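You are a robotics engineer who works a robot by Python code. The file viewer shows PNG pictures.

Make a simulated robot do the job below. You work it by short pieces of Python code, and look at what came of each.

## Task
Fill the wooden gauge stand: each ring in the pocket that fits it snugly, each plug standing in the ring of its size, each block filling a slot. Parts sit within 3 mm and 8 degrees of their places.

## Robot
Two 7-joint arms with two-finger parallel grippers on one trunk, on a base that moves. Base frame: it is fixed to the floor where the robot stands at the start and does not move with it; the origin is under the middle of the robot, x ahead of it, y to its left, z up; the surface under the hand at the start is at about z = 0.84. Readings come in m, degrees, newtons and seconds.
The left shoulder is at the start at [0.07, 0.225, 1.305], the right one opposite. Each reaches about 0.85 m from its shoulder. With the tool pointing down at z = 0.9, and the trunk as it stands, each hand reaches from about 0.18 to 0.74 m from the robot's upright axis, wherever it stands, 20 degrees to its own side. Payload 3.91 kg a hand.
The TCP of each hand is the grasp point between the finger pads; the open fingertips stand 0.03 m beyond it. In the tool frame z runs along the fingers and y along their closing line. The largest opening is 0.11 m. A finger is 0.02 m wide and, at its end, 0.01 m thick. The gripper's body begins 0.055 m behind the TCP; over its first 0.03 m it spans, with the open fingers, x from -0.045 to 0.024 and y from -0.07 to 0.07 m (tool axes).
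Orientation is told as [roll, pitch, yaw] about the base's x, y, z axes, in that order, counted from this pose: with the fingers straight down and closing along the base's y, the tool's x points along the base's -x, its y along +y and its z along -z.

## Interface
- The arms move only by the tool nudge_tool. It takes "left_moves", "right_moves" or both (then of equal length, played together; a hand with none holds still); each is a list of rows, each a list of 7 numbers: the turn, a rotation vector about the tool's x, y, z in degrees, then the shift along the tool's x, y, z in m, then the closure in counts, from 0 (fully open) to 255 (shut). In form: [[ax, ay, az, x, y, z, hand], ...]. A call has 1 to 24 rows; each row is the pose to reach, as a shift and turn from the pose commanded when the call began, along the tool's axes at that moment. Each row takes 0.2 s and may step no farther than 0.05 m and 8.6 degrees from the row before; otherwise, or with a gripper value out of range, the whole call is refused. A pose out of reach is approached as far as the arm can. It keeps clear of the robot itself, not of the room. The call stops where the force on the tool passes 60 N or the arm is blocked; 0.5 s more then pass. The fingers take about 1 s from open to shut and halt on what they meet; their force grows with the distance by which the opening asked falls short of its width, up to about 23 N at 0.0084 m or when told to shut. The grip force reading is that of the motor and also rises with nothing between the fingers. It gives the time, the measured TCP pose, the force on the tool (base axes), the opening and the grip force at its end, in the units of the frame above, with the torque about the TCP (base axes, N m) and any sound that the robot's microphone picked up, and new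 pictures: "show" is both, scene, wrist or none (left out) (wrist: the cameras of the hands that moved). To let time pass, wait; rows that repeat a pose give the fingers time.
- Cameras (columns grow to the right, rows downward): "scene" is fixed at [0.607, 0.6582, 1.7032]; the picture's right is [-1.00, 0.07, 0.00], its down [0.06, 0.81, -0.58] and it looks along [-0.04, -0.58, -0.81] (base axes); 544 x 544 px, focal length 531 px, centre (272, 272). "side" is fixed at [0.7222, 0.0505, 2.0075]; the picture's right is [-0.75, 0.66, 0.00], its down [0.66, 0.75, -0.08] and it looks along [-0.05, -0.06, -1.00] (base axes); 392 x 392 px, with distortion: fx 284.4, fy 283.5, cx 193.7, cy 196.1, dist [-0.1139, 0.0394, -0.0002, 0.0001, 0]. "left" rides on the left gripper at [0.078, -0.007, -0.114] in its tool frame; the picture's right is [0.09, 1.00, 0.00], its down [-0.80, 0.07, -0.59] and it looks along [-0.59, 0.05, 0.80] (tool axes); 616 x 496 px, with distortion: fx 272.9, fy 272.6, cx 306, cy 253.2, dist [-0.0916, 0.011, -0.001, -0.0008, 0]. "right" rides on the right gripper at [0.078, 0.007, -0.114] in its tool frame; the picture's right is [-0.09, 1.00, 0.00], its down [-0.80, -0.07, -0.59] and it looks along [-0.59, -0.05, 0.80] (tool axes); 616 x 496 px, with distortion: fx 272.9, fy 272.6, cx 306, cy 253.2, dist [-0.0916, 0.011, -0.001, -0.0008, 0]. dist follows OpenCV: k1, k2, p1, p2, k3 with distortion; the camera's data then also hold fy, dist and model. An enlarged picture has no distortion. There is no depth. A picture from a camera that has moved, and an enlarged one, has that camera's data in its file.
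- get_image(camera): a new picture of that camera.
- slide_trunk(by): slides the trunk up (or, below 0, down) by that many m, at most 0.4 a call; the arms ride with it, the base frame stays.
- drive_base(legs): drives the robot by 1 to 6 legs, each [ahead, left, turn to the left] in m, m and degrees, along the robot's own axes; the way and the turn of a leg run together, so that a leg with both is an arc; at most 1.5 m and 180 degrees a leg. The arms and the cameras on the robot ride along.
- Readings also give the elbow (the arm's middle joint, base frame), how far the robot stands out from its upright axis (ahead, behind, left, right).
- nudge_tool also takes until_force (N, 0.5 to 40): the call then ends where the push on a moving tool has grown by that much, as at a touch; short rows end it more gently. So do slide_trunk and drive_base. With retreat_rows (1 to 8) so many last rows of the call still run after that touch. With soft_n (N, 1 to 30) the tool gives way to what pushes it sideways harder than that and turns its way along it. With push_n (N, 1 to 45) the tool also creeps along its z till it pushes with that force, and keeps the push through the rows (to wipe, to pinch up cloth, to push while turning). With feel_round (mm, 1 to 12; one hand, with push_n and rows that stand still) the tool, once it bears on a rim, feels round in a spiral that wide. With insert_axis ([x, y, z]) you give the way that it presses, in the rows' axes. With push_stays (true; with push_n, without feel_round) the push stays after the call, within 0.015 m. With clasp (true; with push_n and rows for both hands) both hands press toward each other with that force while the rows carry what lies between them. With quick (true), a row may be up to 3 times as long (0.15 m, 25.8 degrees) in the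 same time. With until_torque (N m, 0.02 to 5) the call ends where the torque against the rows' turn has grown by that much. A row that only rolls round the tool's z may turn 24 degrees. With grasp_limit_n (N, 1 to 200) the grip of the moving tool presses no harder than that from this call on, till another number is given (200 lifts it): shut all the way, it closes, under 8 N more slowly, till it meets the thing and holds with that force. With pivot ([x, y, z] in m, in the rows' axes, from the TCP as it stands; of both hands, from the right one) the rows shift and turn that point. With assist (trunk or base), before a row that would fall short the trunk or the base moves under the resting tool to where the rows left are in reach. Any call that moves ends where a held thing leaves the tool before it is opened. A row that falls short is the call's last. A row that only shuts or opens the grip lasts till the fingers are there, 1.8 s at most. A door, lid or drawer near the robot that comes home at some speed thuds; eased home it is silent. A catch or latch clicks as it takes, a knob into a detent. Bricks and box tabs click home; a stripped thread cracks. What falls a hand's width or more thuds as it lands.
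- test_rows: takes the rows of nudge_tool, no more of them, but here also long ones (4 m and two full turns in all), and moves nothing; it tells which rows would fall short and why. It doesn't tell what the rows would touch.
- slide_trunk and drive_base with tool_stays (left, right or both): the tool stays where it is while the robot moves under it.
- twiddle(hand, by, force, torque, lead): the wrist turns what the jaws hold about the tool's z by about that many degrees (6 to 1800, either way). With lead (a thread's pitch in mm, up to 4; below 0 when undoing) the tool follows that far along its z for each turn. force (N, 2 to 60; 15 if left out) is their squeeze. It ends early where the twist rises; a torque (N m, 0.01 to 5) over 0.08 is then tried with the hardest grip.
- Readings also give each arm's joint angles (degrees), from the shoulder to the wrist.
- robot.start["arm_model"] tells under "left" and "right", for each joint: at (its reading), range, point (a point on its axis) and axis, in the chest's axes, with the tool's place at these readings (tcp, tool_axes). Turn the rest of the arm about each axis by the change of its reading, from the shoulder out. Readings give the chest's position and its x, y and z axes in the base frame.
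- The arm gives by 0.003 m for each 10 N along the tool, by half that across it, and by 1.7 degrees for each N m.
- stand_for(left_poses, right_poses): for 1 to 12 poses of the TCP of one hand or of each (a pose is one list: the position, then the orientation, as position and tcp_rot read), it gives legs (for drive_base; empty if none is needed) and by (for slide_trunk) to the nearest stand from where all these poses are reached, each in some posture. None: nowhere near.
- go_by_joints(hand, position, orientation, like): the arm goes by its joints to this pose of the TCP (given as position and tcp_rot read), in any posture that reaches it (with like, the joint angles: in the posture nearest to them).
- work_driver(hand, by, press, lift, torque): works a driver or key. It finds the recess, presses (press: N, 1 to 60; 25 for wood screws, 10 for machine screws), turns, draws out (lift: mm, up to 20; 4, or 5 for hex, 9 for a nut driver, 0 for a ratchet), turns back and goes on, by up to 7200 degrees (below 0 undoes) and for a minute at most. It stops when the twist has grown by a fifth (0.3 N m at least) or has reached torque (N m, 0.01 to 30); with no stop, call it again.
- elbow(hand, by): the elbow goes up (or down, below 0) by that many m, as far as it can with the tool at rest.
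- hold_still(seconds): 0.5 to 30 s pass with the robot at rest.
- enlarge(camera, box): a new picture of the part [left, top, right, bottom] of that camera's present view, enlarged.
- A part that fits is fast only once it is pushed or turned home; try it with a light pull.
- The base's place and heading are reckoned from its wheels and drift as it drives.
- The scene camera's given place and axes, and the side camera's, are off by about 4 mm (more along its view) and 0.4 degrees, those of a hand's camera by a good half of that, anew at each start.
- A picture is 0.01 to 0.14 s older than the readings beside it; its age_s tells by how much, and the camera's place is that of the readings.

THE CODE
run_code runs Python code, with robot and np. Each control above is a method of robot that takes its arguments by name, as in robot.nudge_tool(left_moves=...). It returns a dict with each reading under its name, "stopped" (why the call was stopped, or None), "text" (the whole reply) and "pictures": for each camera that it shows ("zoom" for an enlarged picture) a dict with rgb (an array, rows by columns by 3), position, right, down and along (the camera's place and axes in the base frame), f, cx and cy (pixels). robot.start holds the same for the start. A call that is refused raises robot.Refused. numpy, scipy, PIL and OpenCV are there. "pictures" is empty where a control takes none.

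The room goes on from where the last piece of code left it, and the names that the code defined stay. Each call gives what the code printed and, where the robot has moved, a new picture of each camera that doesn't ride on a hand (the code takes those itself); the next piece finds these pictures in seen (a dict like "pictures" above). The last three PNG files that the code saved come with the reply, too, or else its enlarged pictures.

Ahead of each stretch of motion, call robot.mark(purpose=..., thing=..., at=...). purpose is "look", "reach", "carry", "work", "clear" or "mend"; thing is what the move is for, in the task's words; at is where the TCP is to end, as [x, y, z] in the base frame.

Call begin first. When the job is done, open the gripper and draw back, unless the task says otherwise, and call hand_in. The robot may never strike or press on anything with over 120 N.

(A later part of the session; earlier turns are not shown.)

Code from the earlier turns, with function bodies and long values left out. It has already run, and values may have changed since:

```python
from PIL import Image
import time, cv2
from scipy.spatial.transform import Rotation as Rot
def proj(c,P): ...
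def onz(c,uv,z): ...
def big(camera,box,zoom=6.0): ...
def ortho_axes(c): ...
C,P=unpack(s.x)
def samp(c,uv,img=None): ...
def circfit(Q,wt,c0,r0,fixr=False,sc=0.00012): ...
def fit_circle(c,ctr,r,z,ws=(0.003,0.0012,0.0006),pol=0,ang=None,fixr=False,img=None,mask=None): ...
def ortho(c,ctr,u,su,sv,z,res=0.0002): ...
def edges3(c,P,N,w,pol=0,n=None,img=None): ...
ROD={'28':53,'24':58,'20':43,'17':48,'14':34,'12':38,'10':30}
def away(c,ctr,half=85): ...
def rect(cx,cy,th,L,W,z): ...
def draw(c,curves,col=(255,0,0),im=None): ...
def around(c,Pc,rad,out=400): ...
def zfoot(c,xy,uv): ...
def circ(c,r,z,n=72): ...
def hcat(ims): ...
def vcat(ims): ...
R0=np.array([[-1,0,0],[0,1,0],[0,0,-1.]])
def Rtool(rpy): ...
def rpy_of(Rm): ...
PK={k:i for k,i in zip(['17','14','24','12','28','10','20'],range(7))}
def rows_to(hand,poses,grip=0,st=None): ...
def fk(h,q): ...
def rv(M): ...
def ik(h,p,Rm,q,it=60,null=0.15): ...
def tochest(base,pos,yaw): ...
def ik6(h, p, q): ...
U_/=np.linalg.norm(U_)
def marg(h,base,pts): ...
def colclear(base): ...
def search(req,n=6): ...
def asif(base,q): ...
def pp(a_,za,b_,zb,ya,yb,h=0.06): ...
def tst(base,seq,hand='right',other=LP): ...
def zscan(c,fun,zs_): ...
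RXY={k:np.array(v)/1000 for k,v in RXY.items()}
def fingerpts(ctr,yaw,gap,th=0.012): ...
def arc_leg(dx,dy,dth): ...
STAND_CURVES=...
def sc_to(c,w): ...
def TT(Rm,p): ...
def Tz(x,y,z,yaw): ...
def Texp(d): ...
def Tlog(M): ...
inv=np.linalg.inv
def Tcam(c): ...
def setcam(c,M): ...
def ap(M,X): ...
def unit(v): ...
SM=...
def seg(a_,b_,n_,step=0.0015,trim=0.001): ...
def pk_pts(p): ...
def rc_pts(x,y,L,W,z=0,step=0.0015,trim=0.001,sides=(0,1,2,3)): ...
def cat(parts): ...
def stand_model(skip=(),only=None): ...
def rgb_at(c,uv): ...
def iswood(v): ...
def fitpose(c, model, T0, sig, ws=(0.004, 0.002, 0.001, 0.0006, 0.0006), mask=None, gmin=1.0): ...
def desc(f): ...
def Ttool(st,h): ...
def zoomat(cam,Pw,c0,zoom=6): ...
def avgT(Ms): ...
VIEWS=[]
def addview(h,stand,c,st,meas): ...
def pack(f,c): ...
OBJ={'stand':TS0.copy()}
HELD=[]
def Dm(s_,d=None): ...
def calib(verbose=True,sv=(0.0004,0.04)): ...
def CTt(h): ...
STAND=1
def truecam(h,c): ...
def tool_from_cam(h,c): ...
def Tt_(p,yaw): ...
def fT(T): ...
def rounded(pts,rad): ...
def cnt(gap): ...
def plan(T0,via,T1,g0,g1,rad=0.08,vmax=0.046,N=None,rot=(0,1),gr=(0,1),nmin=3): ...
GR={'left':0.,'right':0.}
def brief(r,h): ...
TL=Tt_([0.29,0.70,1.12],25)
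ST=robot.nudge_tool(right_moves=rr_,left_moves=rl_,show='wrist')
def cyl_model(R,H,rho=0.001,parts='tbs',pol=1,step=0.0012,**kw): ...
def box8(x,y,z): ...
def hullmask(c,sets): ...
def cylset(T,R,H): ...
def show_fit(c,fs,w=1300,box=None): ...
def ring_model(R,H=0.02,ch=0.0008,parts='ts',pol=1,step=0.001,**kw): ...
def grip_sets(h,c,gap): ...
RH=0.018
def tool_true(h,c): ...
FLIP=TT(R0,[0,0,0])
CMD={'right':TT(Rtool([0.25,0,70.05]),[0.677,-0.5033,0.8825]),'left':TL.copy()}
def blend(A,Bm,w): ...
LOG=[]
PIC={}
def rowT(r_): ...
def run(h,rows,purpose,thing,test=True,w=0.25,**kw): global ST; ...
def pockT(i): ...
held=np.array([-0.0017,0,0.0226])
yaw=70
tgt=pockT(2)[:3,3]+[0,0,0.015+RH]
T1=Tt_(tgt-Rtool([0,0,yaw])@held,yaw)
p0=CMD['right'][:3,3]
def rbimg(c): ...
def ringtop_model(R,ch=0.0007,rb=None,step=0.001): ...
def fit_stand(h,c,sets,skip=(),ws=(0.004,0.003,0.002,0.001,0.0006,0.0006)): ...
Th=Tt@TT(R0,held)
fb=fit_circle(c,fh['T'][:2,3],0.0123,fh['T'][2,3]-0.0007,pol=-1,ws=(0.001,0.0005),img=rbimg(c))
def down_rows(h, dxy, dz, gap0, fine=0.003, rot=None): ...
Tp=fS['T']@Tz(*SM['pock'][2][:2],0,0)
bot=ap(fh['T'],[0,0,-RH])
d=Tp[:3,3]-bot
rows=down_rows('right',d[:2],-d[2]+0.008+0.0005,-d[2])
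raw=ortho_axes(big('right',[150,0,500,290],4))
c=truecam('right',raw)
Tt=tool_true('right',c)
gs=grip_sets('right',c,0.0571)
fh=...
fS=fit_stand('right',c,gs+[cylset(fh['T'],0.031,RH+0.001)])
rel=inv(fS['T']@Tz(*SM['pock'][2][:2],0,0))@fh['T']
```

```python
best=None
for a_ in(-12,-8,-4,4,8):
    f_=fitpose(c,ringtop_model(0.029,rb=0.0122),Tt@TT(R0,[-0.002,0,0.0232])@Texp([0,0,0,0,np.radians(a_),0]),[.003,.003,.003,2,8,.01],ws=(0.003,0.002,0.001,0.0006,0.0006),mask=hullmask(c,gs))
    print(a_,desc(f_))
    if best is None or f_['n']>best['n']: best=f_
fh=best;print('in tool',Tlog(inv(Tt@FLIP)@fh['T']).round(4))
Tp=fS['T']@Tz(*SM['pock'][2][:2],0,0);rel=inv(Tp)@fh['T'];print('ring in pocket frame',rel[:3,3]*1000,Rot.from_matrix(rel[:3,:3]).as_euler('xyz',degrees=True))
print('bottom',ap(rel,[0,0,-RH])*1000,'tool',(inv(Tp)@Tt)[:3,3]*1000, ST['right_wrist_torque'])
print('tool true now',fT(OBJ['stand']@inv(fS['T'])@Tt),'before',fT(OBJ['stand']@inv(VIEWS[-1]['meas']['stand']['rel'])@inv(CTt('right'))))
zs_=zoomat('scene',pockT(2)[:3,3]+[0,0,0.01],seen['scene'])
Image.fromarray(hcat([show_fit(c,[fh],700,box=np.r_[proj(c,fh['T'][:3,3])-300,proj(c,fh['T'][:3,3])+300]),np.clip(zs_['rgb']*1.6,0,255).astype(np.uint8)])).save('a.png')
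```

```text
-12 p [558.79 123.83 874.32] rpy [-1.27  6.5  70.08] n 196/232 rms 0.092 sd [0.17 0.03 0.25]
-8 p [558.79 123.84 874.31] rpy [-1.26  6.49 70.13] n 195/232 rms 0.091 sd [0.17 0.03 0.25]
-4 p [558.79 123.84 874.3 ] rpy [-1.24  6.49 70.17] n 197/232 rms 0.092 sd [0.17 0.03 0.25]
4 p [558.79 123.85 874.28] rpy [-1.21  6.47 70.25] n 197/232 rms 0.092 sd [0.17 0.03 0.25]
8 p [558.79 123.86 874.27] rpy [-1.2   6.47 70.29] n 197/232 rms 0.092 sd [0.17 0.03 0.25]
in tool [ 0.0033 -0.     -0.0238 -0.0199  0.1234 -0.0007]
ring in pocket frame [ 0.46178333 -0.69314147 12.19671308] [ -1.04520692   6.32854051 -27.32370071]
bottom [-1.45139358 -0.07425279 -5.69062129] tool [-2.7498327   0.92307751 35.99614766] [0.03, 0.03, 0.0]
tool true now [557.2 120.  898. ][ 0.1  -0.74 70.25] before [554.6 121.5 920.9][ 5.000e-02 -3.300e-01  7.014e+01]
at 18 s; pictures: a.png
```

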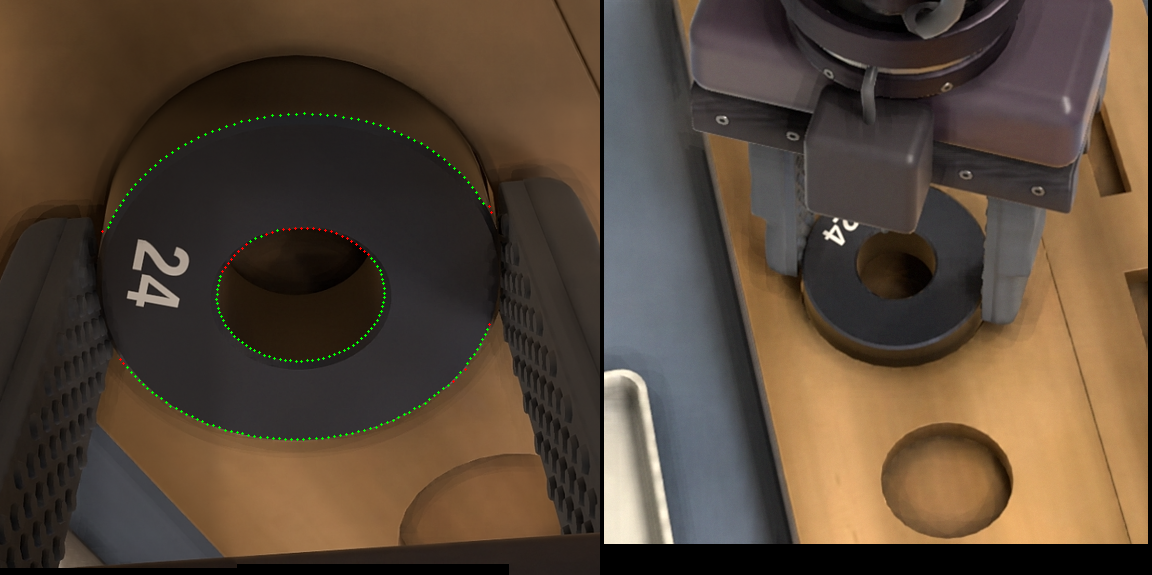

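```python
TRUE=[('hover24',OBJ['stand']@inv(VIEWS[-1]['meas']['stand']['rel'])@inv(CTt('right')),None)]
Rc=CMD['right'][:3,:3];dv=U_*0.0012
rows=[[0,0,0,*[float(v) for v in Rc.T@np.r_[dv[:2]*a_,-z]],255.] for a_,z in((1,0.0008),(1,0.002),(1,0.0032))]
run('right',rows,'carry','ring 24',until_force=12)
def check_ring(k,held_guess=(-0.002,0,0.0232),box=[150,0,500,290],tilts=(-4,0,4),pic=True):
    global raw,c,fh,fS,Tt,Tp,rel
    R=ROD[k]/2000;raw=ortho_axes(big('right',box,4));c=truecam('right',raw);Tt=tool_true('right',c);gs=grip_sets('right',c,ST['right_finger_gap']);fh=None
    for a_ in tilts:
        f_=fitpose(c,ringtop_model(R),Tt@TT(R0,held_guess)@Texp([0,0,0,0,np.radians(a_),0]),[.003,.003,.0015,1,3,.01],ws=(0.003,0.002,0.001,0.0006,0.0006),mask=hullmask(c,gs))
        if fh is None or f_['n']>fh['n']: fh=f_
    others=[cylset(OBJ['stand']@Tz(*SM['pock'][PK[j]][:2],0.011,0),ROD[j]/2000+0.004,0.012) for j in PLACED if j!=k]
    fS=fit_stand('right',c,gs+others+[cylset(fh['T'],R+0.002,RH+0.001)],skip=[PK[j] for j in PLACED])
    Tp=fS['T']@Tz(*SM['pock'][PK[k]][:2],0,0);rel=inv(Tp)@fh['T'];tt=OBJ['stand']@inv(fS['T'])@Tt
    print(' ring',desc(fh),'in tool',((inv(Tt)@fh['T'])[:3,3]*1000).round(2));print(' stand',desc(fS))
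    print(' bottom in pocket frame',(ap(rel,[0,0,-RH])*1000).round(2),'axis tilt',np.degrees(rel[:2,2]).round(2),'| tool true',fT(tt),'cmd',fT(CMD['right']))
    TRUE.append((k,tt,CMD['right'].copy(),np.array(ST['right_joint angles']),ST['right_ft_force']))
    if pic: Image.fromarray(show_fit(c,[fS,fh],800)).save('a.png')
PLACED=[]
check_ring('24')
```

```text
carry ring 24 3 None | t 18.9 pos [0.5576, 0.1215, 0.8983] rot [-0.4, -0.3, 70.1] F [0.0, 1.7, 6.8] gap 0.0569 grip 22.6 q [83, 42, -115, 122, -67, -20, 116] {} | err [ 0.1 -0.6  2.8] [-0.23  0.35  0.12]
 ring p [558.89 124.58 873.9 ] rpy [-1.25  6.69 70.22] n 133/140 rms 0.068 sd [0.18 0.04 0.27] in tool [-3.1  0.  23.5]
 stand p [522.37 182.82 861.21] rpy [7.000e-02 2.000e-01 9.752e+01] n 305/416 rms 0.078 sd [0.03 0.03 0.07]
 bottom in pocket frame [-1.68  0.13 -5.38] axis tilt [ 6.31 -1.88] | tool true [556.9 120.2 898. ][-0.23 -0.39 70.29] cmd [557.  121.9 895.6][-0.12 -0.54 70.27]
at 19 s; pictures: scene, side, a.png
```

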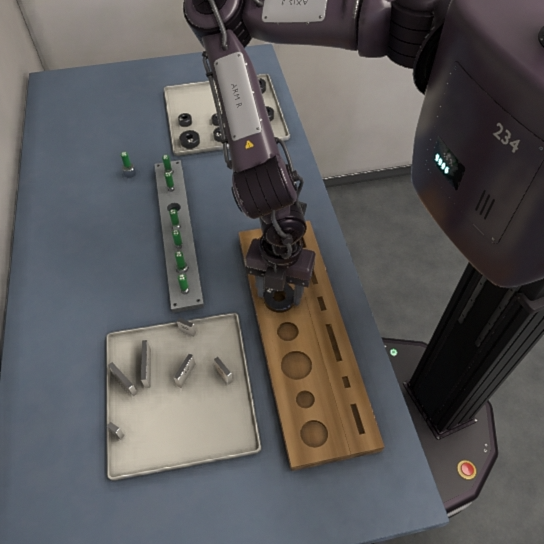

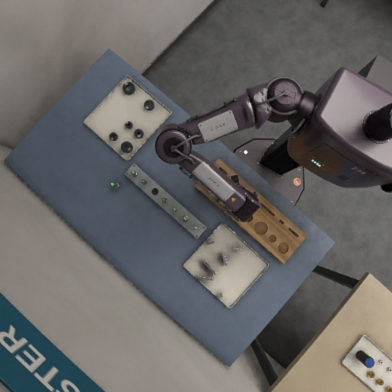

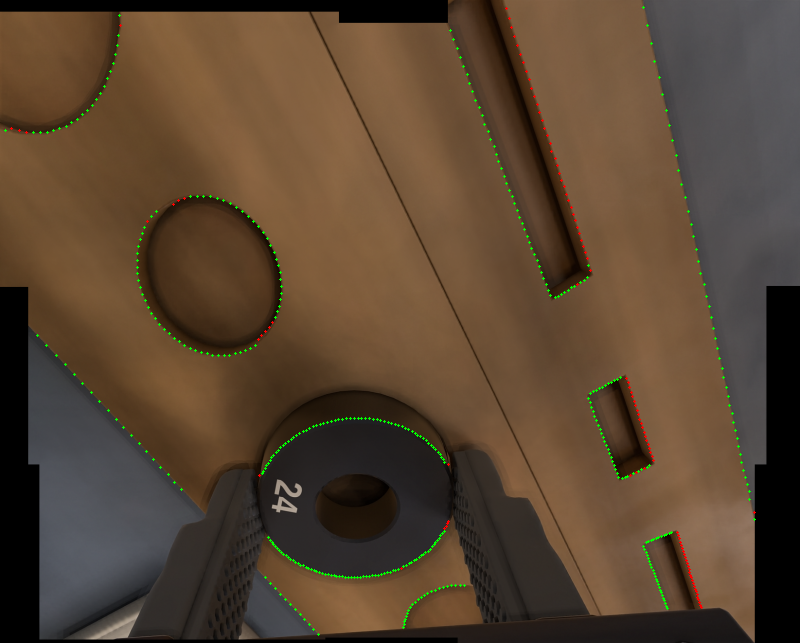

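```python
Rc=CMD['right'][:3,:3];dv=U_*0.0017
rows=[[0,0,0,*[float(v) for v in Rc.T@np.r_[dv[:2]*a_,-z]],255.] for a_,z in((0.3,-0.0034),(1,-0.0036),(1,-0.002),(1,-0.0005),(1,0.0005))]
run('right',rows,'mend','ring 24')
check_ring('24')
```

```text
mend ring 24 5 None | t 20.2 pos [0.558, 0.1227, 0.8957] rot [-0.2, 0.0, 70.0] F [-0.4, -0.4, -3.0] gap 0.0566 grip 22.0 q [83, 41, -115, 122, -67, -20, 116] {} | err [ 0.6 -1.2  0.3] [-0.02  0.51  0.02]
 ring p [558.9  124.56 871.62] rpy [-9.00e-02  1.00e-02  7.03e+01] n 138/140 rms 0.078 sd [0.12 0.04 0.25] in tool [-2.58 -0.14 23.79]
 stand p [522.82 182.58 862.28] rpy [-3.00e-02  1.90e-01  9.75e+01] n 287/401 rms 0.078 sd [0.03 0.03 0.07]
 bottom in pocket frame [ 0.64 -0.1  -8.88] axis tilt [-0.14  0.05] | tool true [556.7 121.1 894.9][-3.000e-02 -1.400e-01  7.027e+01] cmd [556.9 123.3 895.2][-0.13 -0.41 70.28]
at 20 s; pictures: scene, side, a.png
```

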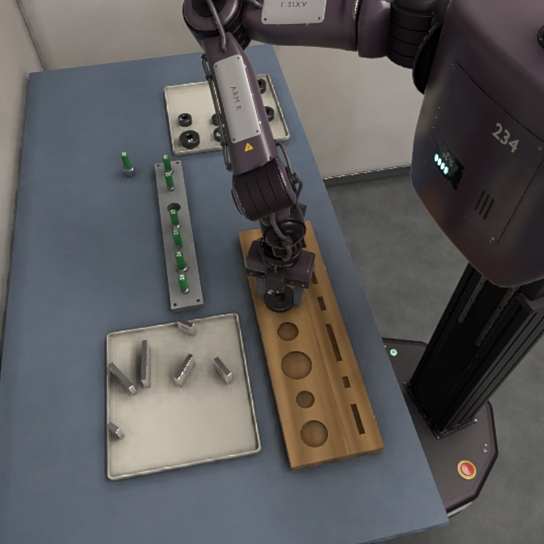

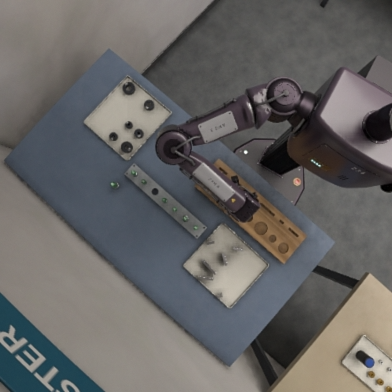

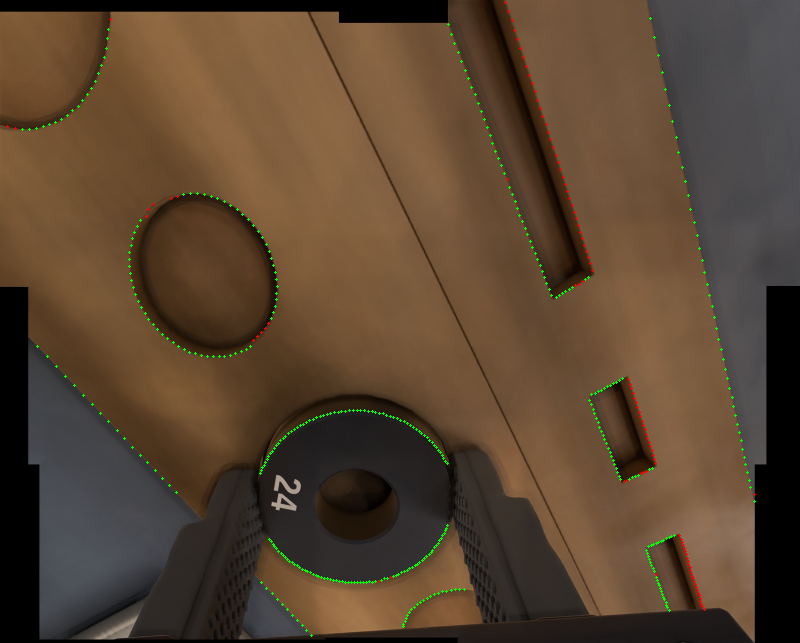

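```python
def rbimg(c):
    if '_rb2' not in c or c['_rb2'].shape!=c['rgb'].shape[:2]:
        v=cv2.GaussianBlur(c['rgb'].astype(np.float32),(0,0),0.6);c['_rb2']=(v[...,0]-v[...,2])*1.5
    return c['_rb2']
gs=grip_sets('right',c,ST['right_finger_gap'])
z6=truecam('right',ortho_axes(big('right',[255,160,380,290],6)))
for cc in (c,z6):
  for ch in(0.0007,0.001):
    f_=fitpose(cc,ringtop_model(0.029,ch),fh['T'],[.003,.003,.003,.3,.3,.01],ws=(0.001,0.0006,0.0006),mask=hullmask(cc,gs),gmin=0.5)
    print(ch,desc(f_),(ap(inv(Tp)@f_['T'],[0,0,-RH])*1000).round(2))
im=np.clip(z6['rgb']*2.2,0,255).astype(np.uint8)
T_=f_['T'];Image.fromarray(draw(z6,[ap(T_,circ([0,0],0.029,-0.001))[::1]],im=im)).save('a.png');Image.fromarray(np.clip(z6['rgb']*2.2,0,255).astype(np.uint8)).save('b.png')
```

```text
0.0007 p [558.79 124.37 872.12] rpy [-0.1   0.14 70.3 ] n 133/138 rms 0.052 sd [0.1  0.04 0.21] [ 0.42  0.05 -8.38]
0.001 p [558.79 124.37 872.41] rpy [-0.1   0.14 70.3 ] n 133/138 rms 0.052 sd [0.1  0.04 0.21] [ 0.42  0.05 -8.08]
0.0007 p [558.79 124.36 872.19] rpy [-0.15  0.23 70.29] n 131/138 rms 0.047 sd [0.1  0.04 0.2 ] [ 0.38  0.04 -8.3 ]
0.001 p [558.79 124.36 872.49] rpy [-0.15  0.23 70.29] n 131/138 rms 0.047 sd [0.1  0.04 0.2 ] [ 0.38  0.04 -8.01]
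at 20 s; pictures: a.png, b.png
```

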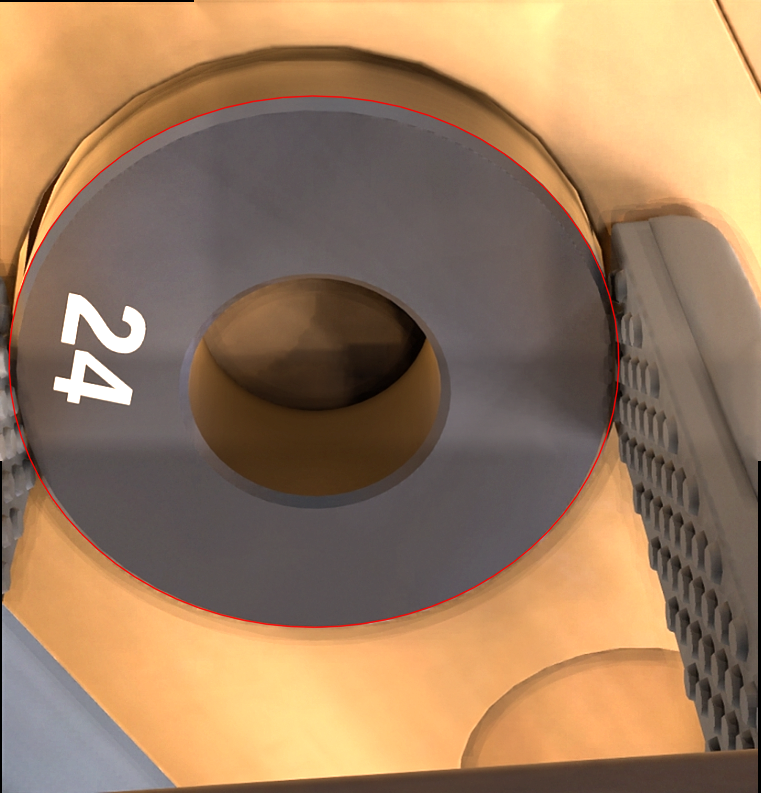

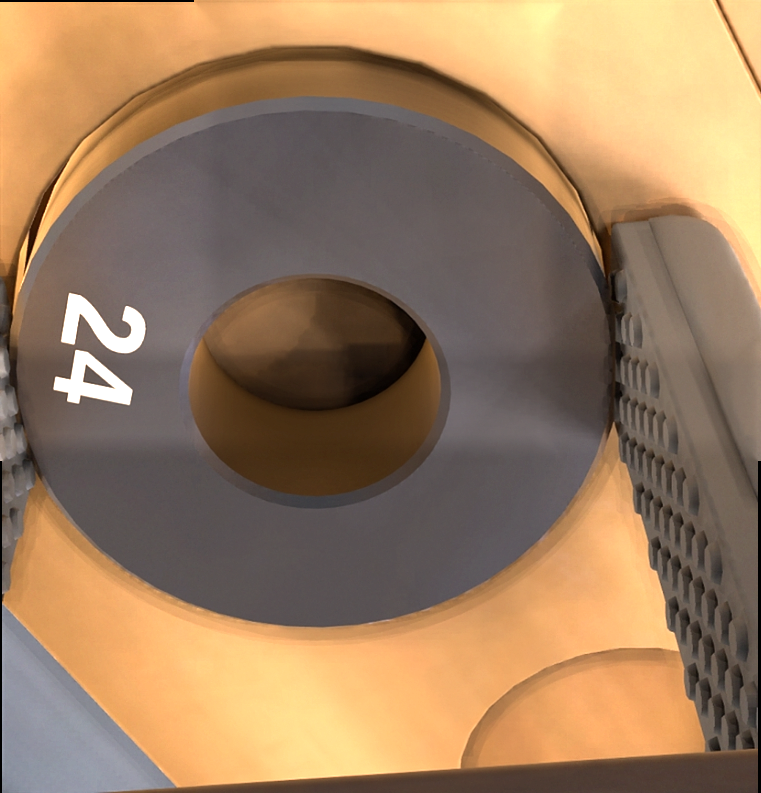

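```python
_rt=ringtop_model
def ringtop_model(R,ch=0.001,rb=None,step=0.001): return _rt(R,ch,rb,step)
addview('right',1,raw,ST,{'stand':pack(fS,None)})
def recal(v=2):
    D0=Dm(STAND);calib(v,sv=(0.0008,0.05));D1=Dm(STAND)
    for h in CMD: CMD[h]=D1@inv(D0)@CMD[h]
def clear(h,thing,gap,up=0.03):
    Rc=CMD[h][:3,:3];g=cnt(gap)
    rows=[[0,0,0,0,0,0,g]]+[[0,0,0,*[float(v) for v in Rc.T@[0,0,up*a_]],g] for a_ in(0.25,0.7,1)]
    return run(h,rows,'clear',thing)
clear('right','ring 24',0.070,0.028);PLACED.append('24')
RP={}
def view_stand(h,box=[150,0,500,290],add=True):
    global raw,c,fS,Tt
    raw=ortho_axes(big(h,box,4));c=truecam(h,raw);Tt=tool_true(h,c);gs=grip_sets(h,c,ST[h+'_finger_gap'])
    others=[cylset(OBJ['stand']@Tz(*SM['pock'][PK[j]][:2],0.011,0),ROD[j]/2000+0.004,0.012) for j in PLACED]
    fS=fit_stand(h,c,gs+others,skip=[PK[j] for j in PLACED]);tt=OBJ['stand']@inv(fS['T'])@Tt
    print(' stand',desc(fS),'| tool true',fT(tt),'cmd',fT(CMD[h]));TRUE.append(('v',tt,CMD[h].copy(),np.array(ST[h+'_joint angles']),ST[h+'_ft_force']))
    if add: addview(h,STAND,raw,ST,{'stand':pack(fS,None)})
    return gs
def placed_ring(k):
    gs=view_stand('right');Tp=fS['T']@Tz(*SM['pock'][PK[k]][:2],0,0)
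    f_=fitpose(c,ringtop_model(ROD[k]/2000),Tp@Tz(0,0,0.010,0),[.002,.002,.002,1,1,.01],ws=(0.002,0.001,0.0006,0.0006),mask=hullmask(c,gs),gmin=0.5)
    rel=inv(Tp)@f_['T'];RP[k]=rel[:3,3];print(' ring top in pocket frame',(rel[:3,3]*1000).round(2),'tilt',np.degrees(rel[:2,2]).round(2),f_['n'],f_['ntot'])
    return f_
f_=placed_ring('24');recal(4);print(fT(CMD['right']))
Image.fromarray(show_fit(c,[fS,f_],700)).save('a.png')
```

```text
clear ring 24 4 None | t 21.9 pos [0.5582, 0.1235, 0.9231] rot [-0.2, 0.1, 70.0] F [-0.4, -1.1, 0.7] gap 0.0710 grip 0.0 q [86, 42, -112, 125, -70, -17, 119] {} | err [ 0.3  0.5 -0.7] [0.01 0.43 0.02]
 stand p [522.47 183.78 861.36] rpy [-4.000e-02  1.200e-01  9.753e+01] n 434/558 rms 0.075 sd [0.03 0.03 0.05] | tool true [556.6 121.9 922.6][-1.000e-02 -8.000e-02  7.025e+01] cmd [557.  123.4 923. ][-0.12 -0.3  70.28]
 ring top in pocket frame [ 0.2   0.16 10.49] tilt [ 0.35 -0.25] 178 182
cost 29.8 123 fg [-0.39  0.54 -0.12]
 X left [0.19 0.65 0.57][ 0.15 -0.01  0.13]
 X right [-0.33 -0.76  1.76][-0.2  -0.04  0.15]
 D 0 [-1.42 -0.28  0.68][-0.1   0.1   0.01]
 D 1 [-1.82 -2.38  0.52][0.07 0.08 0.24]
  view [0.18 0.82 0.59][-0.03 -0.   -0.01]
  view [ 0.74  1.18 -0.74][-0.03 -0.01 -0.06]
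  view [0.26 0.48 1.01][-0.01 -0.02  0.01]
  view [ 1.34 -0.26  0.03][0.01 0.02 0.04]
[556.5 122.6 923.2][-0.1  -0.28 70.23]
at 22 s; pictures: scene, side, a.png
```

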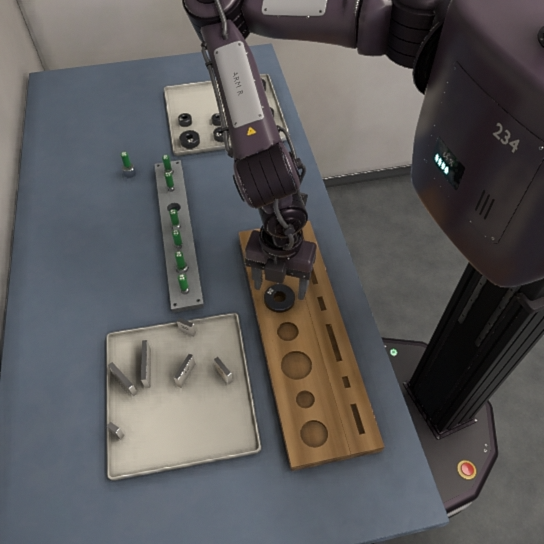

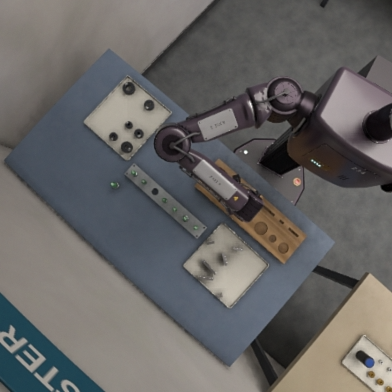

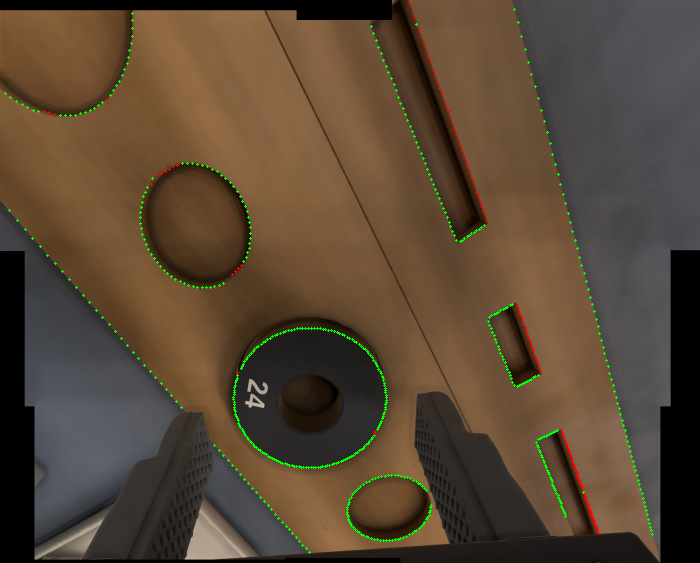

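```python
m=(np.abs(fS['X'][:,1]-0.0521)<0.0004);print('slot near side resid',np.round(np.percentile(fS['r'][m]*1000,[10,50,90]),2))
m=(np.abs(fS['X'][:,1]-0.0419)<0.0004);print('slot far side resid',np.round(np.percentile(fS['r'][m]*1000,[10,50,90]),2))
for sg in(-1,1):
    m=(np.abs(fS['X'][:,1]-sg*0.07505)<0.0004);print('outline',sg,np.round(np.percentile(fS['r'][m]*1000,[10,50,90]),2))
RSEEN={k:np.r_[RXY[k]+[0.001,0.0035],0.859] for k in ROD}
RYAW={'14':50,'17':52,'12':72,'28':42,'10':72,'20':35}
RGAP={'14':0.012,'17':0.009,'12':0.014,'28':0.010,'10':0.014,'20':0.012}
def bow(p0,p1,z,xmin=0.60):
    # bow the way out from the trunk on long sweeps
    m=(np.array(p0)+np.array(p1))/2
    return [[xmin,m[1],z]] if m[0]<xmin-0.01 and abs(p0[1]-p1[1])>0.5 else []
def reach_ring(k,h='right'):
    T1=Tt_(RSEEN[k]+[0,0,0.03+0.016],RYAW[k]);p0=CMD[h][:3,3];z=0.945
    via=bow(p0,T1[:3,3],z);a_=p0+unit(np.r_[(via[0] if via else T1[:3,3])[:2]-p0[:2],0])*0.04;a_[2]=z
    rows=plan(CMD[h],[a_]+via+[[T1[0,3],T1[1,3],z]],T1,GR[h],cnt(ROD[k]/1000+RGAP[k]),rad=[(0.05,0.08)]+[(0.3,0.3)]*len(via)+[(0.09,0.03)],gr=(0,0.7))
    run(h,rows,'reach','ring '+k);return look_ring(k)
def look_ring(k,h='right'):
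    global raw,c,fr,Tt
    raw=ortho_axes(big(h,[235,120,385,290],5));c=truecam(h,raw);Tt=tool_true(h,c);mk=hullmask(c,grip_sets(h,c,ST[h+'_finger_gap']));fr=None
    for dx,dy in((0,0),(0.003,0),(-0.003,0),(0,0.003),(0,-0.003)):
        f_=fitpose(c,ring_model(ROD[k]/2000,RH,0.001),Tz(*(RSEEN[k]+[dx,dy,0]),0),[.01,.01,.0006,.05,.05,.01],ws=(0.003,0.0015,0.0007,0.0007),mask=mk)
        if fr is None or f_['n']>fr['n']: fr=f_
    f2=fitpose(c,ringtop_model(ROD[k]/2000),fr['T'],[.01,.01,.003,.05,.05,.01],ws=(0.001,0.0006),mask=mk,gmin=0.3)
    print(' ring',desc(fr),'in tool',((inv(Tt)@fr['T'])[:3,3]*1000).round(2));print('  alt',desc(f2))
    F=fingerpts(fr['T'][:2,3],RYAW[k],ST[h+'_finger_gap'],0.0105)
    im=draw(c,[np.c_[cv2.convexHull(F[i:i+15].astype(np.float32))[:,0],np.full(len(cv2.convexHull(F[i:i+15].astype(np.float32))),0.851)] for i in(0,15)],im=show_fit(c,[fr],2000))
    Image.fromarray(np.clip(im*1.4,0,255).astype(np.uint8)).save('a.png')
reach_ring('14')
```

```text
slot near side resid [-0.4  -0.36 -0.26]
slot far side resid [-0.06 -0.01  0.14]
outline -1 [-0.03 -0.    0.03]
outline 1 [-0.11 -0.01  0.04]
reach ring 14 16 None | t 25.6 pos [0.743, -0.4267, 0.9034] rot [0.0, 0.4, 49.4] F [0.6, -1.1, 0.2] gap 0.0460 grip 0.1 q [81, 77, -120, 44, -59, 24, 32] {} | err [-3.4 -3.6 -2.1] [ 0.09  0.45 -0.32]
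 ring p [ 752.53 -422.23  859.01] rpy [ 0. -0. -0.] n 6/74 rms 0.126 sd [0.34 0.7  0.6 ] in tool [-9.51 -2.94 44.03]
  alt p [ 752.57 -422.    859.49] rpy [-0. -0. -0.] n 29/106 rms 0.096 sd [0.19 0.17 0.43]
at 26 s; pictures: scene, side, a.png
```

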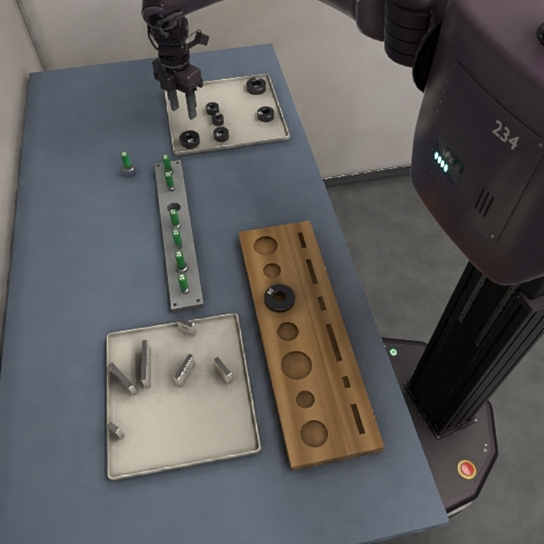

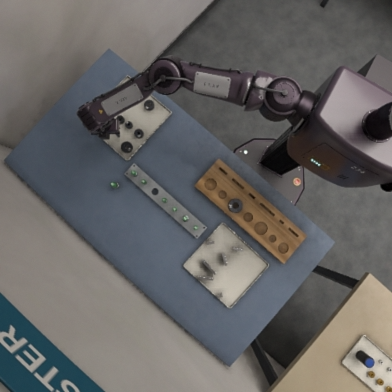

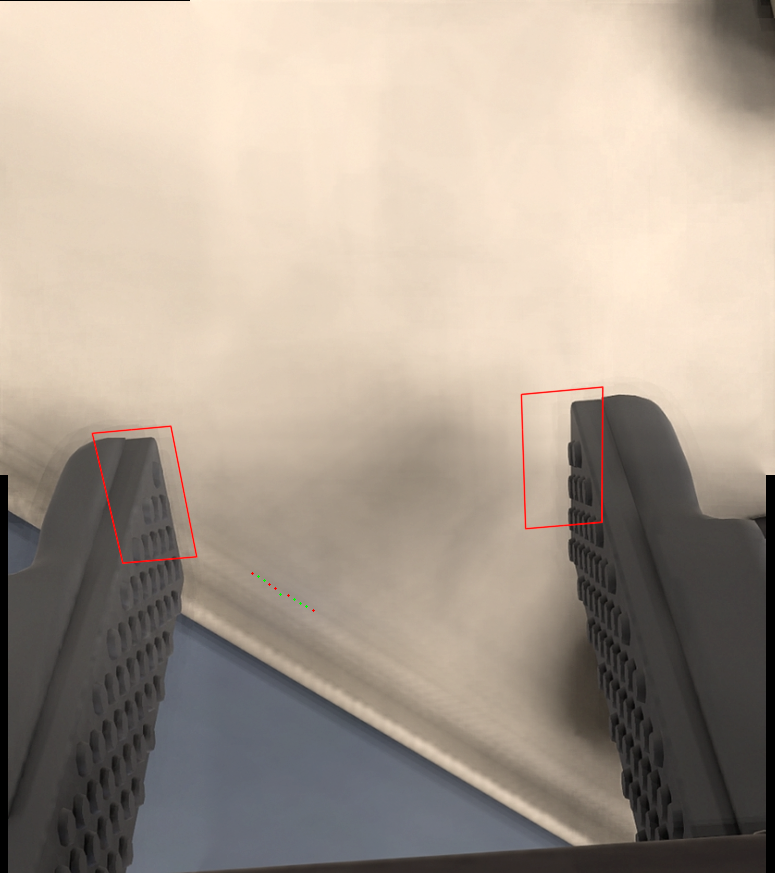

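```python
print(ST['text'])
def fixcam(name,c_):
    return setcam(c_,Tcam(C[name]))
zs_=fixcam('scene',big('scene',[155,65,300,165],6))
raw=ortho_axes(big('right',[250,0,616,300],3));c=truecam('right',raw)
cs=[circ(RXY[k],ROD[k]/2000,0.8605) for k in ROD]
Image.fromarray(draw(zs_,cs)).save('a.png');Image.fromarray(draw(sc_to(c,1000),[circ(RSEEN[k],ROD[k]/2000,0.859) for k in ROD])).save('b.png')
```

```text
clock: 25.6
left_position: [0.2917, 0.7012, 1.1209]
left_tcp_rot: [-0.1, 0.0, 24.7]
left_ft_force: [-0.4, -0.3, -0.1]
left_wrist_torque: [0.02, 0.03, -0.01]
left_finger_gap: 0.11
left_grasp_force: 0.0
left_joint angles: [32.2, 134.8, -45.6, 127.1, -63.0, 26.3, 110.4]
left_elbow: [0.0415, 0.5751, 1.4843]
right_position: [0.743, -0.4267, 0.9034]
right_tcp_rot: [0.0, 0.4, 49.4]
right_ft_force: [0.6, -1.1, 0.2]
right_wrist_torque: [0.0, -0.03, -0.02]
right_finger_gap: 0.046
right_grasp_force: 0.1
right_joint angles: [81.4, 77.9, -120.1, 44.3, -59.8, 24.8, 32.9]
right_elbow: [0.5109, -0.2831, 1.2837]
right joints allow a turn about the tool's z of: [150.0, -210.0]
trunk travel left (down, up): [-0.8, 0.14]
robot x, y, heading: [0.2084, 0.1565, 18.6]
stands out: [0.391, 0.265, 0.559, 0.784]
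chest position: [0.2122, 0.1576, 1.3062]
chest axes: [[0.9479, 0.3185, -0.002], [-0.3185, 0.9479, 0.0008], [0.0022, -0.0001, 1.0]]
at 26 s; pictures: a.png, b.png
```

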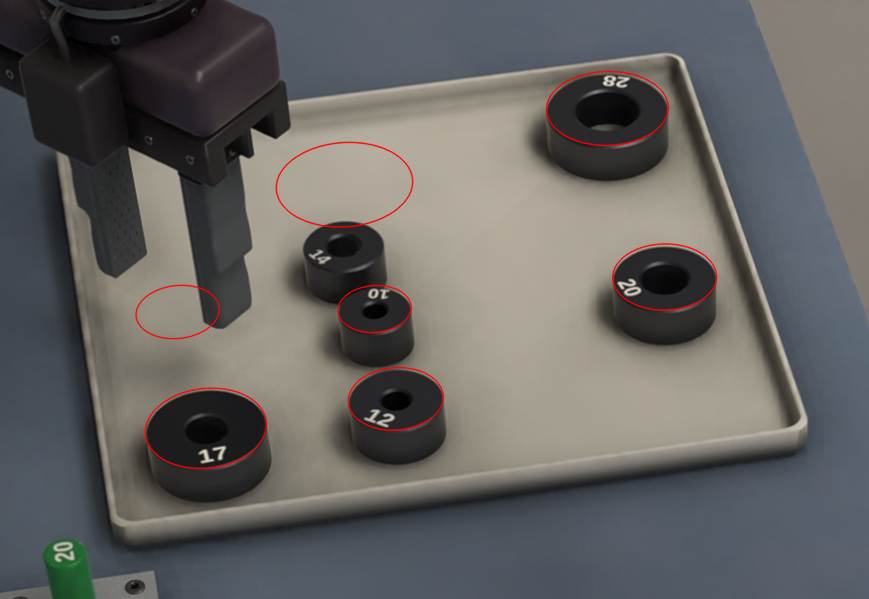

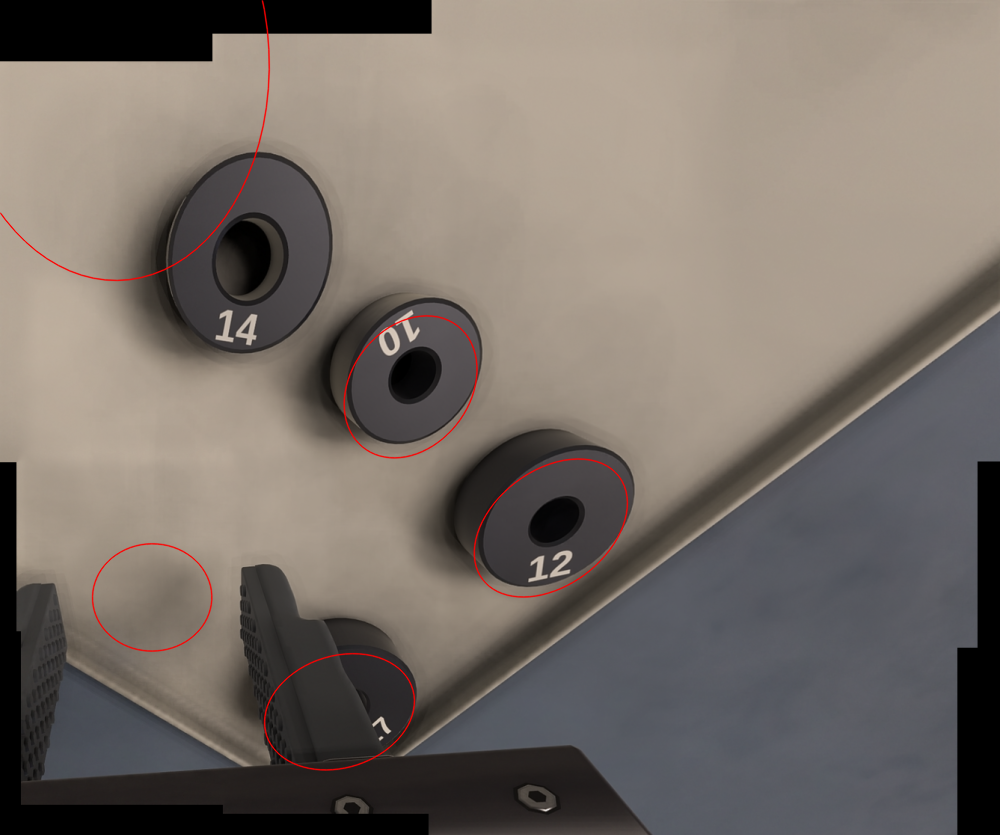

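```python
mk=hullmask(c,grip_sets('right',c,0.046));cc=sc_to(c,1000);FR={}
for k,uv in(('14',(250,255)),('10',(414,373)),('12',(556,518))):
    p=onz(cc,uv,0.859)
    f_=fitpose(c,ring_model(ROD[k]/2000,RH,0.001),Tz(*p,0),[.01,.01,.005,.05,.05,.01],ws=(0.002,0.001,0.0007,0.0007),mask=mk);print(k,desc(f_))
    f_=fitpose(c,ringtop_model(ROD[k]/2000),f_['T'],[.01,.01,.005,.05,.05,.01],ws=(0.001,0.0007,0.0007),mask=mk,gmin=0.3);print(k,desc(f_));FR[k]=f_
    print('   map',RXY[k]*1000)
print(onz(zs_,(344,244),0.859),onz(zs_,(375,311),0.859),onz(zs_,(397,400),0.859))
Tt=tool_true('right',c);print(fT(Tt),fT(CMD['right']))
```

```text
14 p [ 676.86 -464.73  860.71] rpy [0. 0. 0.] n 84/93 rms 0.015 sd [0.05 0.05 0.25]
14 p [ 676.83 -464.69  860.53] rpy [-0. -0.  0.] n 104/106 rms 0.040 sd [0.04 0.04 0.21]
   map [ 746.4 -427.1]
10 p [ 664.33 -421.27  860.34] rpy [-0.  0. -0.] n 66/68 rms 0.058 sd [0.11 0.23 0.47]
10 p [ 664.4  -421.43  860.56] rpy [-0.  0. -0.] n 94/94 rms 0.026 sd [0.06 0.11 0.28]
   map [ 665.7 -422.4]
12 p [ 656.72 -364.62  860.45] rpy [-0.  0. -0.] n 75/81 rms 0.053 sd [0.13 0.41 0.45]
12 p [ 656.79 -364.8   860.62] rpy [-0.  0. -0.] n 118/119 rms 0.047 sd [0.07 0.19 0.25]
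   map [ 658.1 -365.7]
[ 0.677946  -0.4676905  0.859    ] [ 0.66565518 -0.42293195  0.859     ] [ 0.65770995 -0.36667378  0.859     ]
[ 744.4 -427.3  903.1][ 0.09  0.5  49.73] [ 746.6 -424.5  904.5][2.000e-02 1.100e-01 4.992e+01]
at 26 s; pictures: none, as the robot has not moved
```

```python
def Adj(M):
    Rm=M[:3,:3];t=M[:3,3];K=np.array([[0,-t[2],t[1]],[t[2],0,-t[0]],[-t[1],t[0],0]]);return np.block([[Rm,K@Rm],[np.zeros((3,3)),Rm]])
def dg(a_,b_): return np.diag(np.r_[[a_**2]*3,[np.radians(b_)**2]*3])
CMD['right']=TT(Rtool([0.1,0.38,49.67]),[0.7443,-0.4266,0.903]);COV={'right':dg(0.001,0.12),'left':dg(0.0015,0.2)}
def run(h,rows,purpose,thing,test=True,**kw):
    global ST
    if test:
        t=robot.test_rows(**{h+'_moves':rows})['text']
        if 'every row is in reach' not in t: raise RuntimeError(t)
    M=rowT(rows[-1]);T1=CMD[h]@M;A=Adj(inv(M));Pc=A@COV[h]@A.T+dg(0.0001,0.01)
    robot.mark(purpose=purpose,thing=thing,at=[float(v) for v in (inv(Dm(STAND))@T1)[:3,3]])
    kw.setdefault('show','wrist')
    ST=robot.nudge_tool(**{h+'_moves':rows},**kw);GR[h]=rows[-1][6]
    Tm=Dm(STAND)@Ttool(ST,h);Tr=Tm
    if h in ST['pictures']: PIC[h]=ST['pictures'][h];Tm=blend(Tm,tool_from_cam(h,PIC[h]),0.5)
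    if ST['stopped'] or 'push_n' in kw: Pc[2,2]+=0.02**2;Pc[:2,:2]+=np.eye(2)*(0.003 if 'feel_round' in kw else 0.0003)**2
    K=Pc@inv(Pc+dg(0.0012,0.3));CMD[h]=T1@Texp(K@Tlog(inv(T1)@Tm));COV[h]=(np.eye(6)-K)@Pc
    LOG.append((purpose,thing,T1,Tr,Tm,ST['stopped'],rows,np.array(ST[h+'_joint angles'])))
    print(purpose,thing,len(rows),brief(ST,h),'| err',((Tm[:3,3]-T1[:3,3])*1000).round(1),(rpy_of(Tm[:3,:3])-rpy_of(T1[:3,:3])).round(2));return ST
OVL=0.0085
def grasp_ring(k,fr,yaw=None,via=False,h='right'):
    yaw=RYAW[k] if yaw is None else yaw;p0=CMD[h][:3,3]
    tgt=fr['T'][:3,3]+[0,0,0.03-OVL]-Tt[:3,3]+p0;T1=Tt_(tgt,yaw)
    if via: rows=plan(CMD[h],[[tgt[0],tgt[1],p0[2]+0.004]],T1,GR[h],GR[h],rad=[(0.05,0.012)],vmax=0.02,rot=(0,0.7))
    else:
        rows=plan(CMD[h],[[tgt[0],tgt[1],p0[2]-0.010]],T1,GR[h],GR[h],rad=[(0.01,0.006)],nmin=4,rot=(0,0.6))
    rows.append(rows[-1][:6]+[255.]);run(h,rows,'reach','ring '+k)
def held_ring(k,h='right'):
    global fh,c,Tt,raw,held
    raw=ortho_axes(big(h,[255,165,380,290],5));c=truecam(h,raw);Tt=tool_true(h,c);mk=hullmask(c,grip_sets(h,c,ST[h+'_finger_gap']))
    fh=fitpose(c,ringtop_model(ROD[k]/2000),Tt@TT(R0,[0,0,0.03-OVL]),[.003,.001,.002,.3,.3,.01],ws=(0.003,0.002,0.001,0.0006,0.0006),mask=mk,gmin=0.3)
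    held=(inv(Tt)@fh['T'])[:3,3];print(' held',(held*1000).round(2),fh['n'],fh['ntot'],round(fh['rms'],3));Image.fromarray(np.clip(show_fit(c,[fh],500)*1.5,0,255).astype(np.uint8)).save('a.png')
RYAW['14']=75
grasp_ring('14',FR['14'],via=True);held_ring('14')
```

```text
reach ring 14 9 None | t 28.6 pos [0.6766, -0.4642, 0.8845] rot [-0.1, -0.3, 74.8] F [0.6, -0.7, 1.6] gap 0.0327 grip 22.5 q [79, 87, -123, 51, -52, 25, 6] {} | err [ 1.1 -0.7  1.1] [ 0.03 -0.24  0.08]
 held [ 1.26 -0.06 23.73] 71 72 0.075
at 29 s; pictures: scene, side, a.png
```

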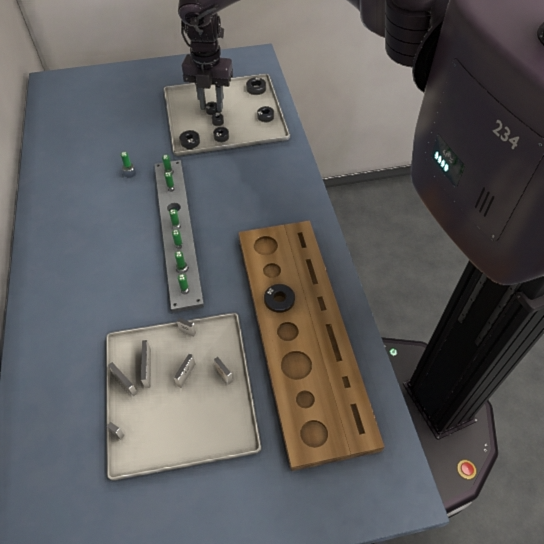

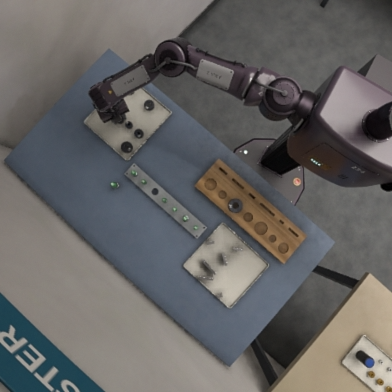

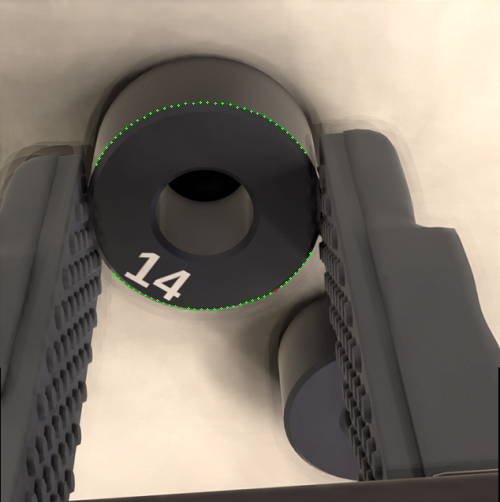

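```python
OFFP=np.zeros(3)
def carry_ring(k,yaw=70,gap=0.008,h='right'):
    T1=Tt_(pockT(PK[k])[:3,3]+[0,0,gap+RH]-Rtool([0,0,yaw])@held+OFFP,yaw);p0=CMD[h][:3,3];z=0.955
    via=bow(p0,T1[:3,3],z)
    rows=plan(CMD[h],[[p0[0],p0[1],z]]+via+[[T1[0,3],T1[1,3],z]],T1,255,255,rad=[(0.058,0.1)]+[(0.3,0.3)]*len(via)+[(0.08,0.022)],rot=(0.1,0.8))
    # ease the last centimetres straight down
    if len(rows)<24:
        last=rows.pop();a_=np.array(rows[-1]);b_=np.array(last);rows+=[[float(v) for v in a_+(b_-a_)*0.7],last]
    run(h,rows,'carry','ring '+k);check_ring(k,held_guess=held,box=[130,0,520,290],tilts=(0,))
def check_ring(k,held_guess,box=[150,0,500,290],tilts=(-4,0,4),pic=True,st=0.4):
    global raw,c,fh,fS,Tt,Tp,rel,held
    R=ROD[k]/2000;raw=ortho_axes(big('right',box,4));c=truecam('right',raw);Tt=tool_true('right',c);gs=grip_sets('right',c,ST['right_finger_gap']);fh=None
    z6=truecam('right',ortho_axes(big('right',[255,165,380,290],6)))
    for a_ in tilts:
        f_=fitpose(z6,ringtop_model(R),Tt@TT(R0,held_guess)@Texp([0,0,0,0,np.radians(a_),0]),[.002,.0003,.001,.5,st if len(tilts)==1 else 3,.01],ws=(0.002,0.001,0.0006,0.0006),mask=hullmask(z6,gs),gmin=0.3)
        if fh is None or f_['n']>fh['n']: fh=f_
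    others=[cylset(OBJ['stand']@Tz(*SM['pock'][PK[j]][:2],0.011,0),ROD[j]/2000+0.004,0.012) for j in PLACED if j!=k]
    fS=fit_stand('right',c,gs+others+[cylset(fh['T'],R+0.002,RH+0.001)],skip=[PK[j] for j in PLACED])
    Tp=fS['T']@Tz(*SM['pock'][PK[k]][:2],0,0);rel=inv(Tp)@fh['T'];tt=OBJ['stand']@inv(fS['T'])@Tt;held=(inv(Tt)@fh['T'])[:3,3]
    print(' ring',desc(fh),'in tool',(held*1000).round(2));print(' stand',desc(fS))
    print(' bottom in pocket frame',(ap(rel,[0,0,-RH])*1000).round(2),'axis tilt',np.degrees(rel[:2,2]).round(2),'| tool true',fT(tt),'cmd',fT(CMD['right']))
    TRUE.append((k,tt,CMD['right'].copy(),np.array(ST['right_joint angles']),ST['right_ft_force'],len(LOG)));addview('right',STAND,raw,ST,{'stand':pack(fS,None)})
    if pic: Image.fromarray(show_fit(c,[fS,fh],800)).save('a.png')
carry_ring('14')
```

```text
carry ring 14 17 None | t 32.4 pos [0.5671, 0.0579, 0.9138] rot [-0.2, -0.3, 69.8] F [-0.7, -0.1, -0.8] gap 0.0327 grip 23.1 q [83, 58, -113, 128, -68, -20, 105] {} | err [-0.1  0.2  1.1] [-0.07 -0.31  0.06]
 ring p [567.53  55.17 888.73] rpy [ 0.22 -0.22 70.08] n 68/72 rms 0.025 sd [0.17 0.05 0.34] in tool [ 1.44 -0.04 23.23]
 stand p [522.8  181.51 861.4 ] rpy [ 3.000e-02 -1.300e-01  9.749e+01] n 400/499 rms 0.085 sd [0.03 0.04 0.11]
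 bottom in pocket frame [0.1  0.28 9.64] axis tilt [-0.16 -0.06] | tool true [566.7  56.6 912.9][-0.12 -0.18 70.07] cmd [566.9  56.5 912.4][ 1.000e-02 -6.000e-02  7.001e+01]
at 32 s; pictures: scene, side, a.png
```

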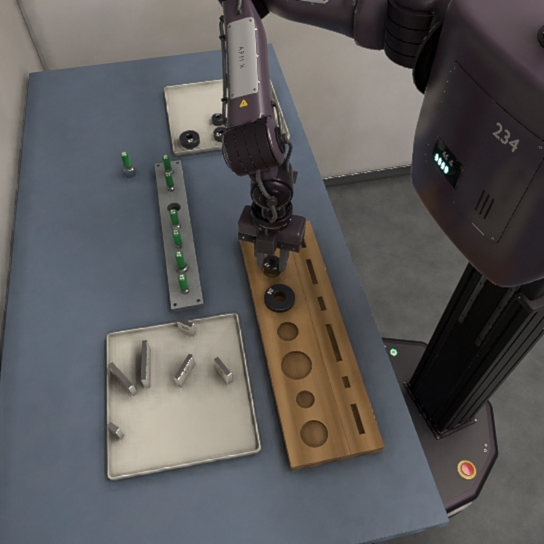

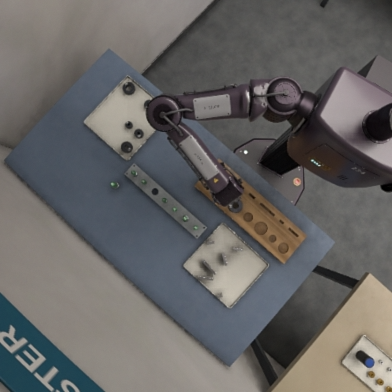

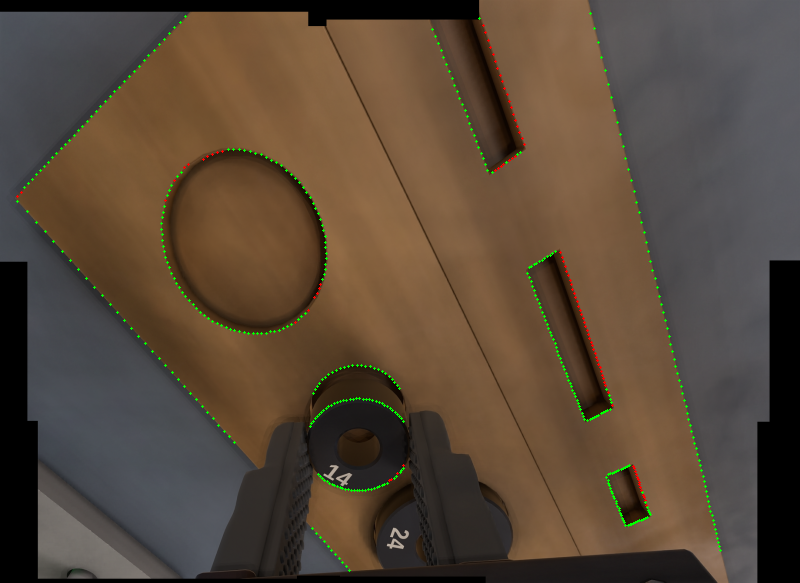

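```python
def insert_ring(k,h='right',extra=0.0006):
    bot=ap(fh['T'],[0,0,-RH]);d=Tp[:3,3]-bot;dl=ap(rel,[0,0,-RH]);dxy=-(OBJ['stand'][:3,:3]@np.r_[dl[:2],0])[:2]
    rows=down_rows(h,dxy,dl[2]+0.008+extra,dl[2])
    run(h,rows,'carry','ring '+k,until_force=10);check_ring(k,held,tilts=(-3,0,3))
insert_ring('14')
```

```text
carry ring 14 6 None | t 34.0 pos [0.5676, 0.0594, 0.8957] rot [-0.2, -0.2, 69.8] F [0.3, -1.3, -0.6] gap 0.0327 grip 22.8 q [81, 57, -114, 126, -65, -22, 103] {} | err [-0.9  1.7  1.6] [-0.12 -0.2   0.02]
 ring p [566.01  56.57 872.34] rpy [ 0.14  0.27 70.01] n 60/74 rms 0.061 sd [0.28 0.06 0.55] in tool [ 1.35 -0.04 23.54]
 stand p [520.96 182.12 862.92] rpy [-1.000e-02 -1.700e-01  9.748e+01] n 317/404 rms 0.090 sd [0.03 0.05 0.11]
 bottom in pocket frame [ 0.65 -0.12 -8.2 ] axis tilt [ 0.34 -0.26] | tool true [567.   57.3 895.3][-0.18 -0.14 70.  ] cmd [566.9  56.8 894.7][ 1.000e-02 -1.100e-01  7.002e+01]
at 34 s; pictures: scene, side, a.png
```

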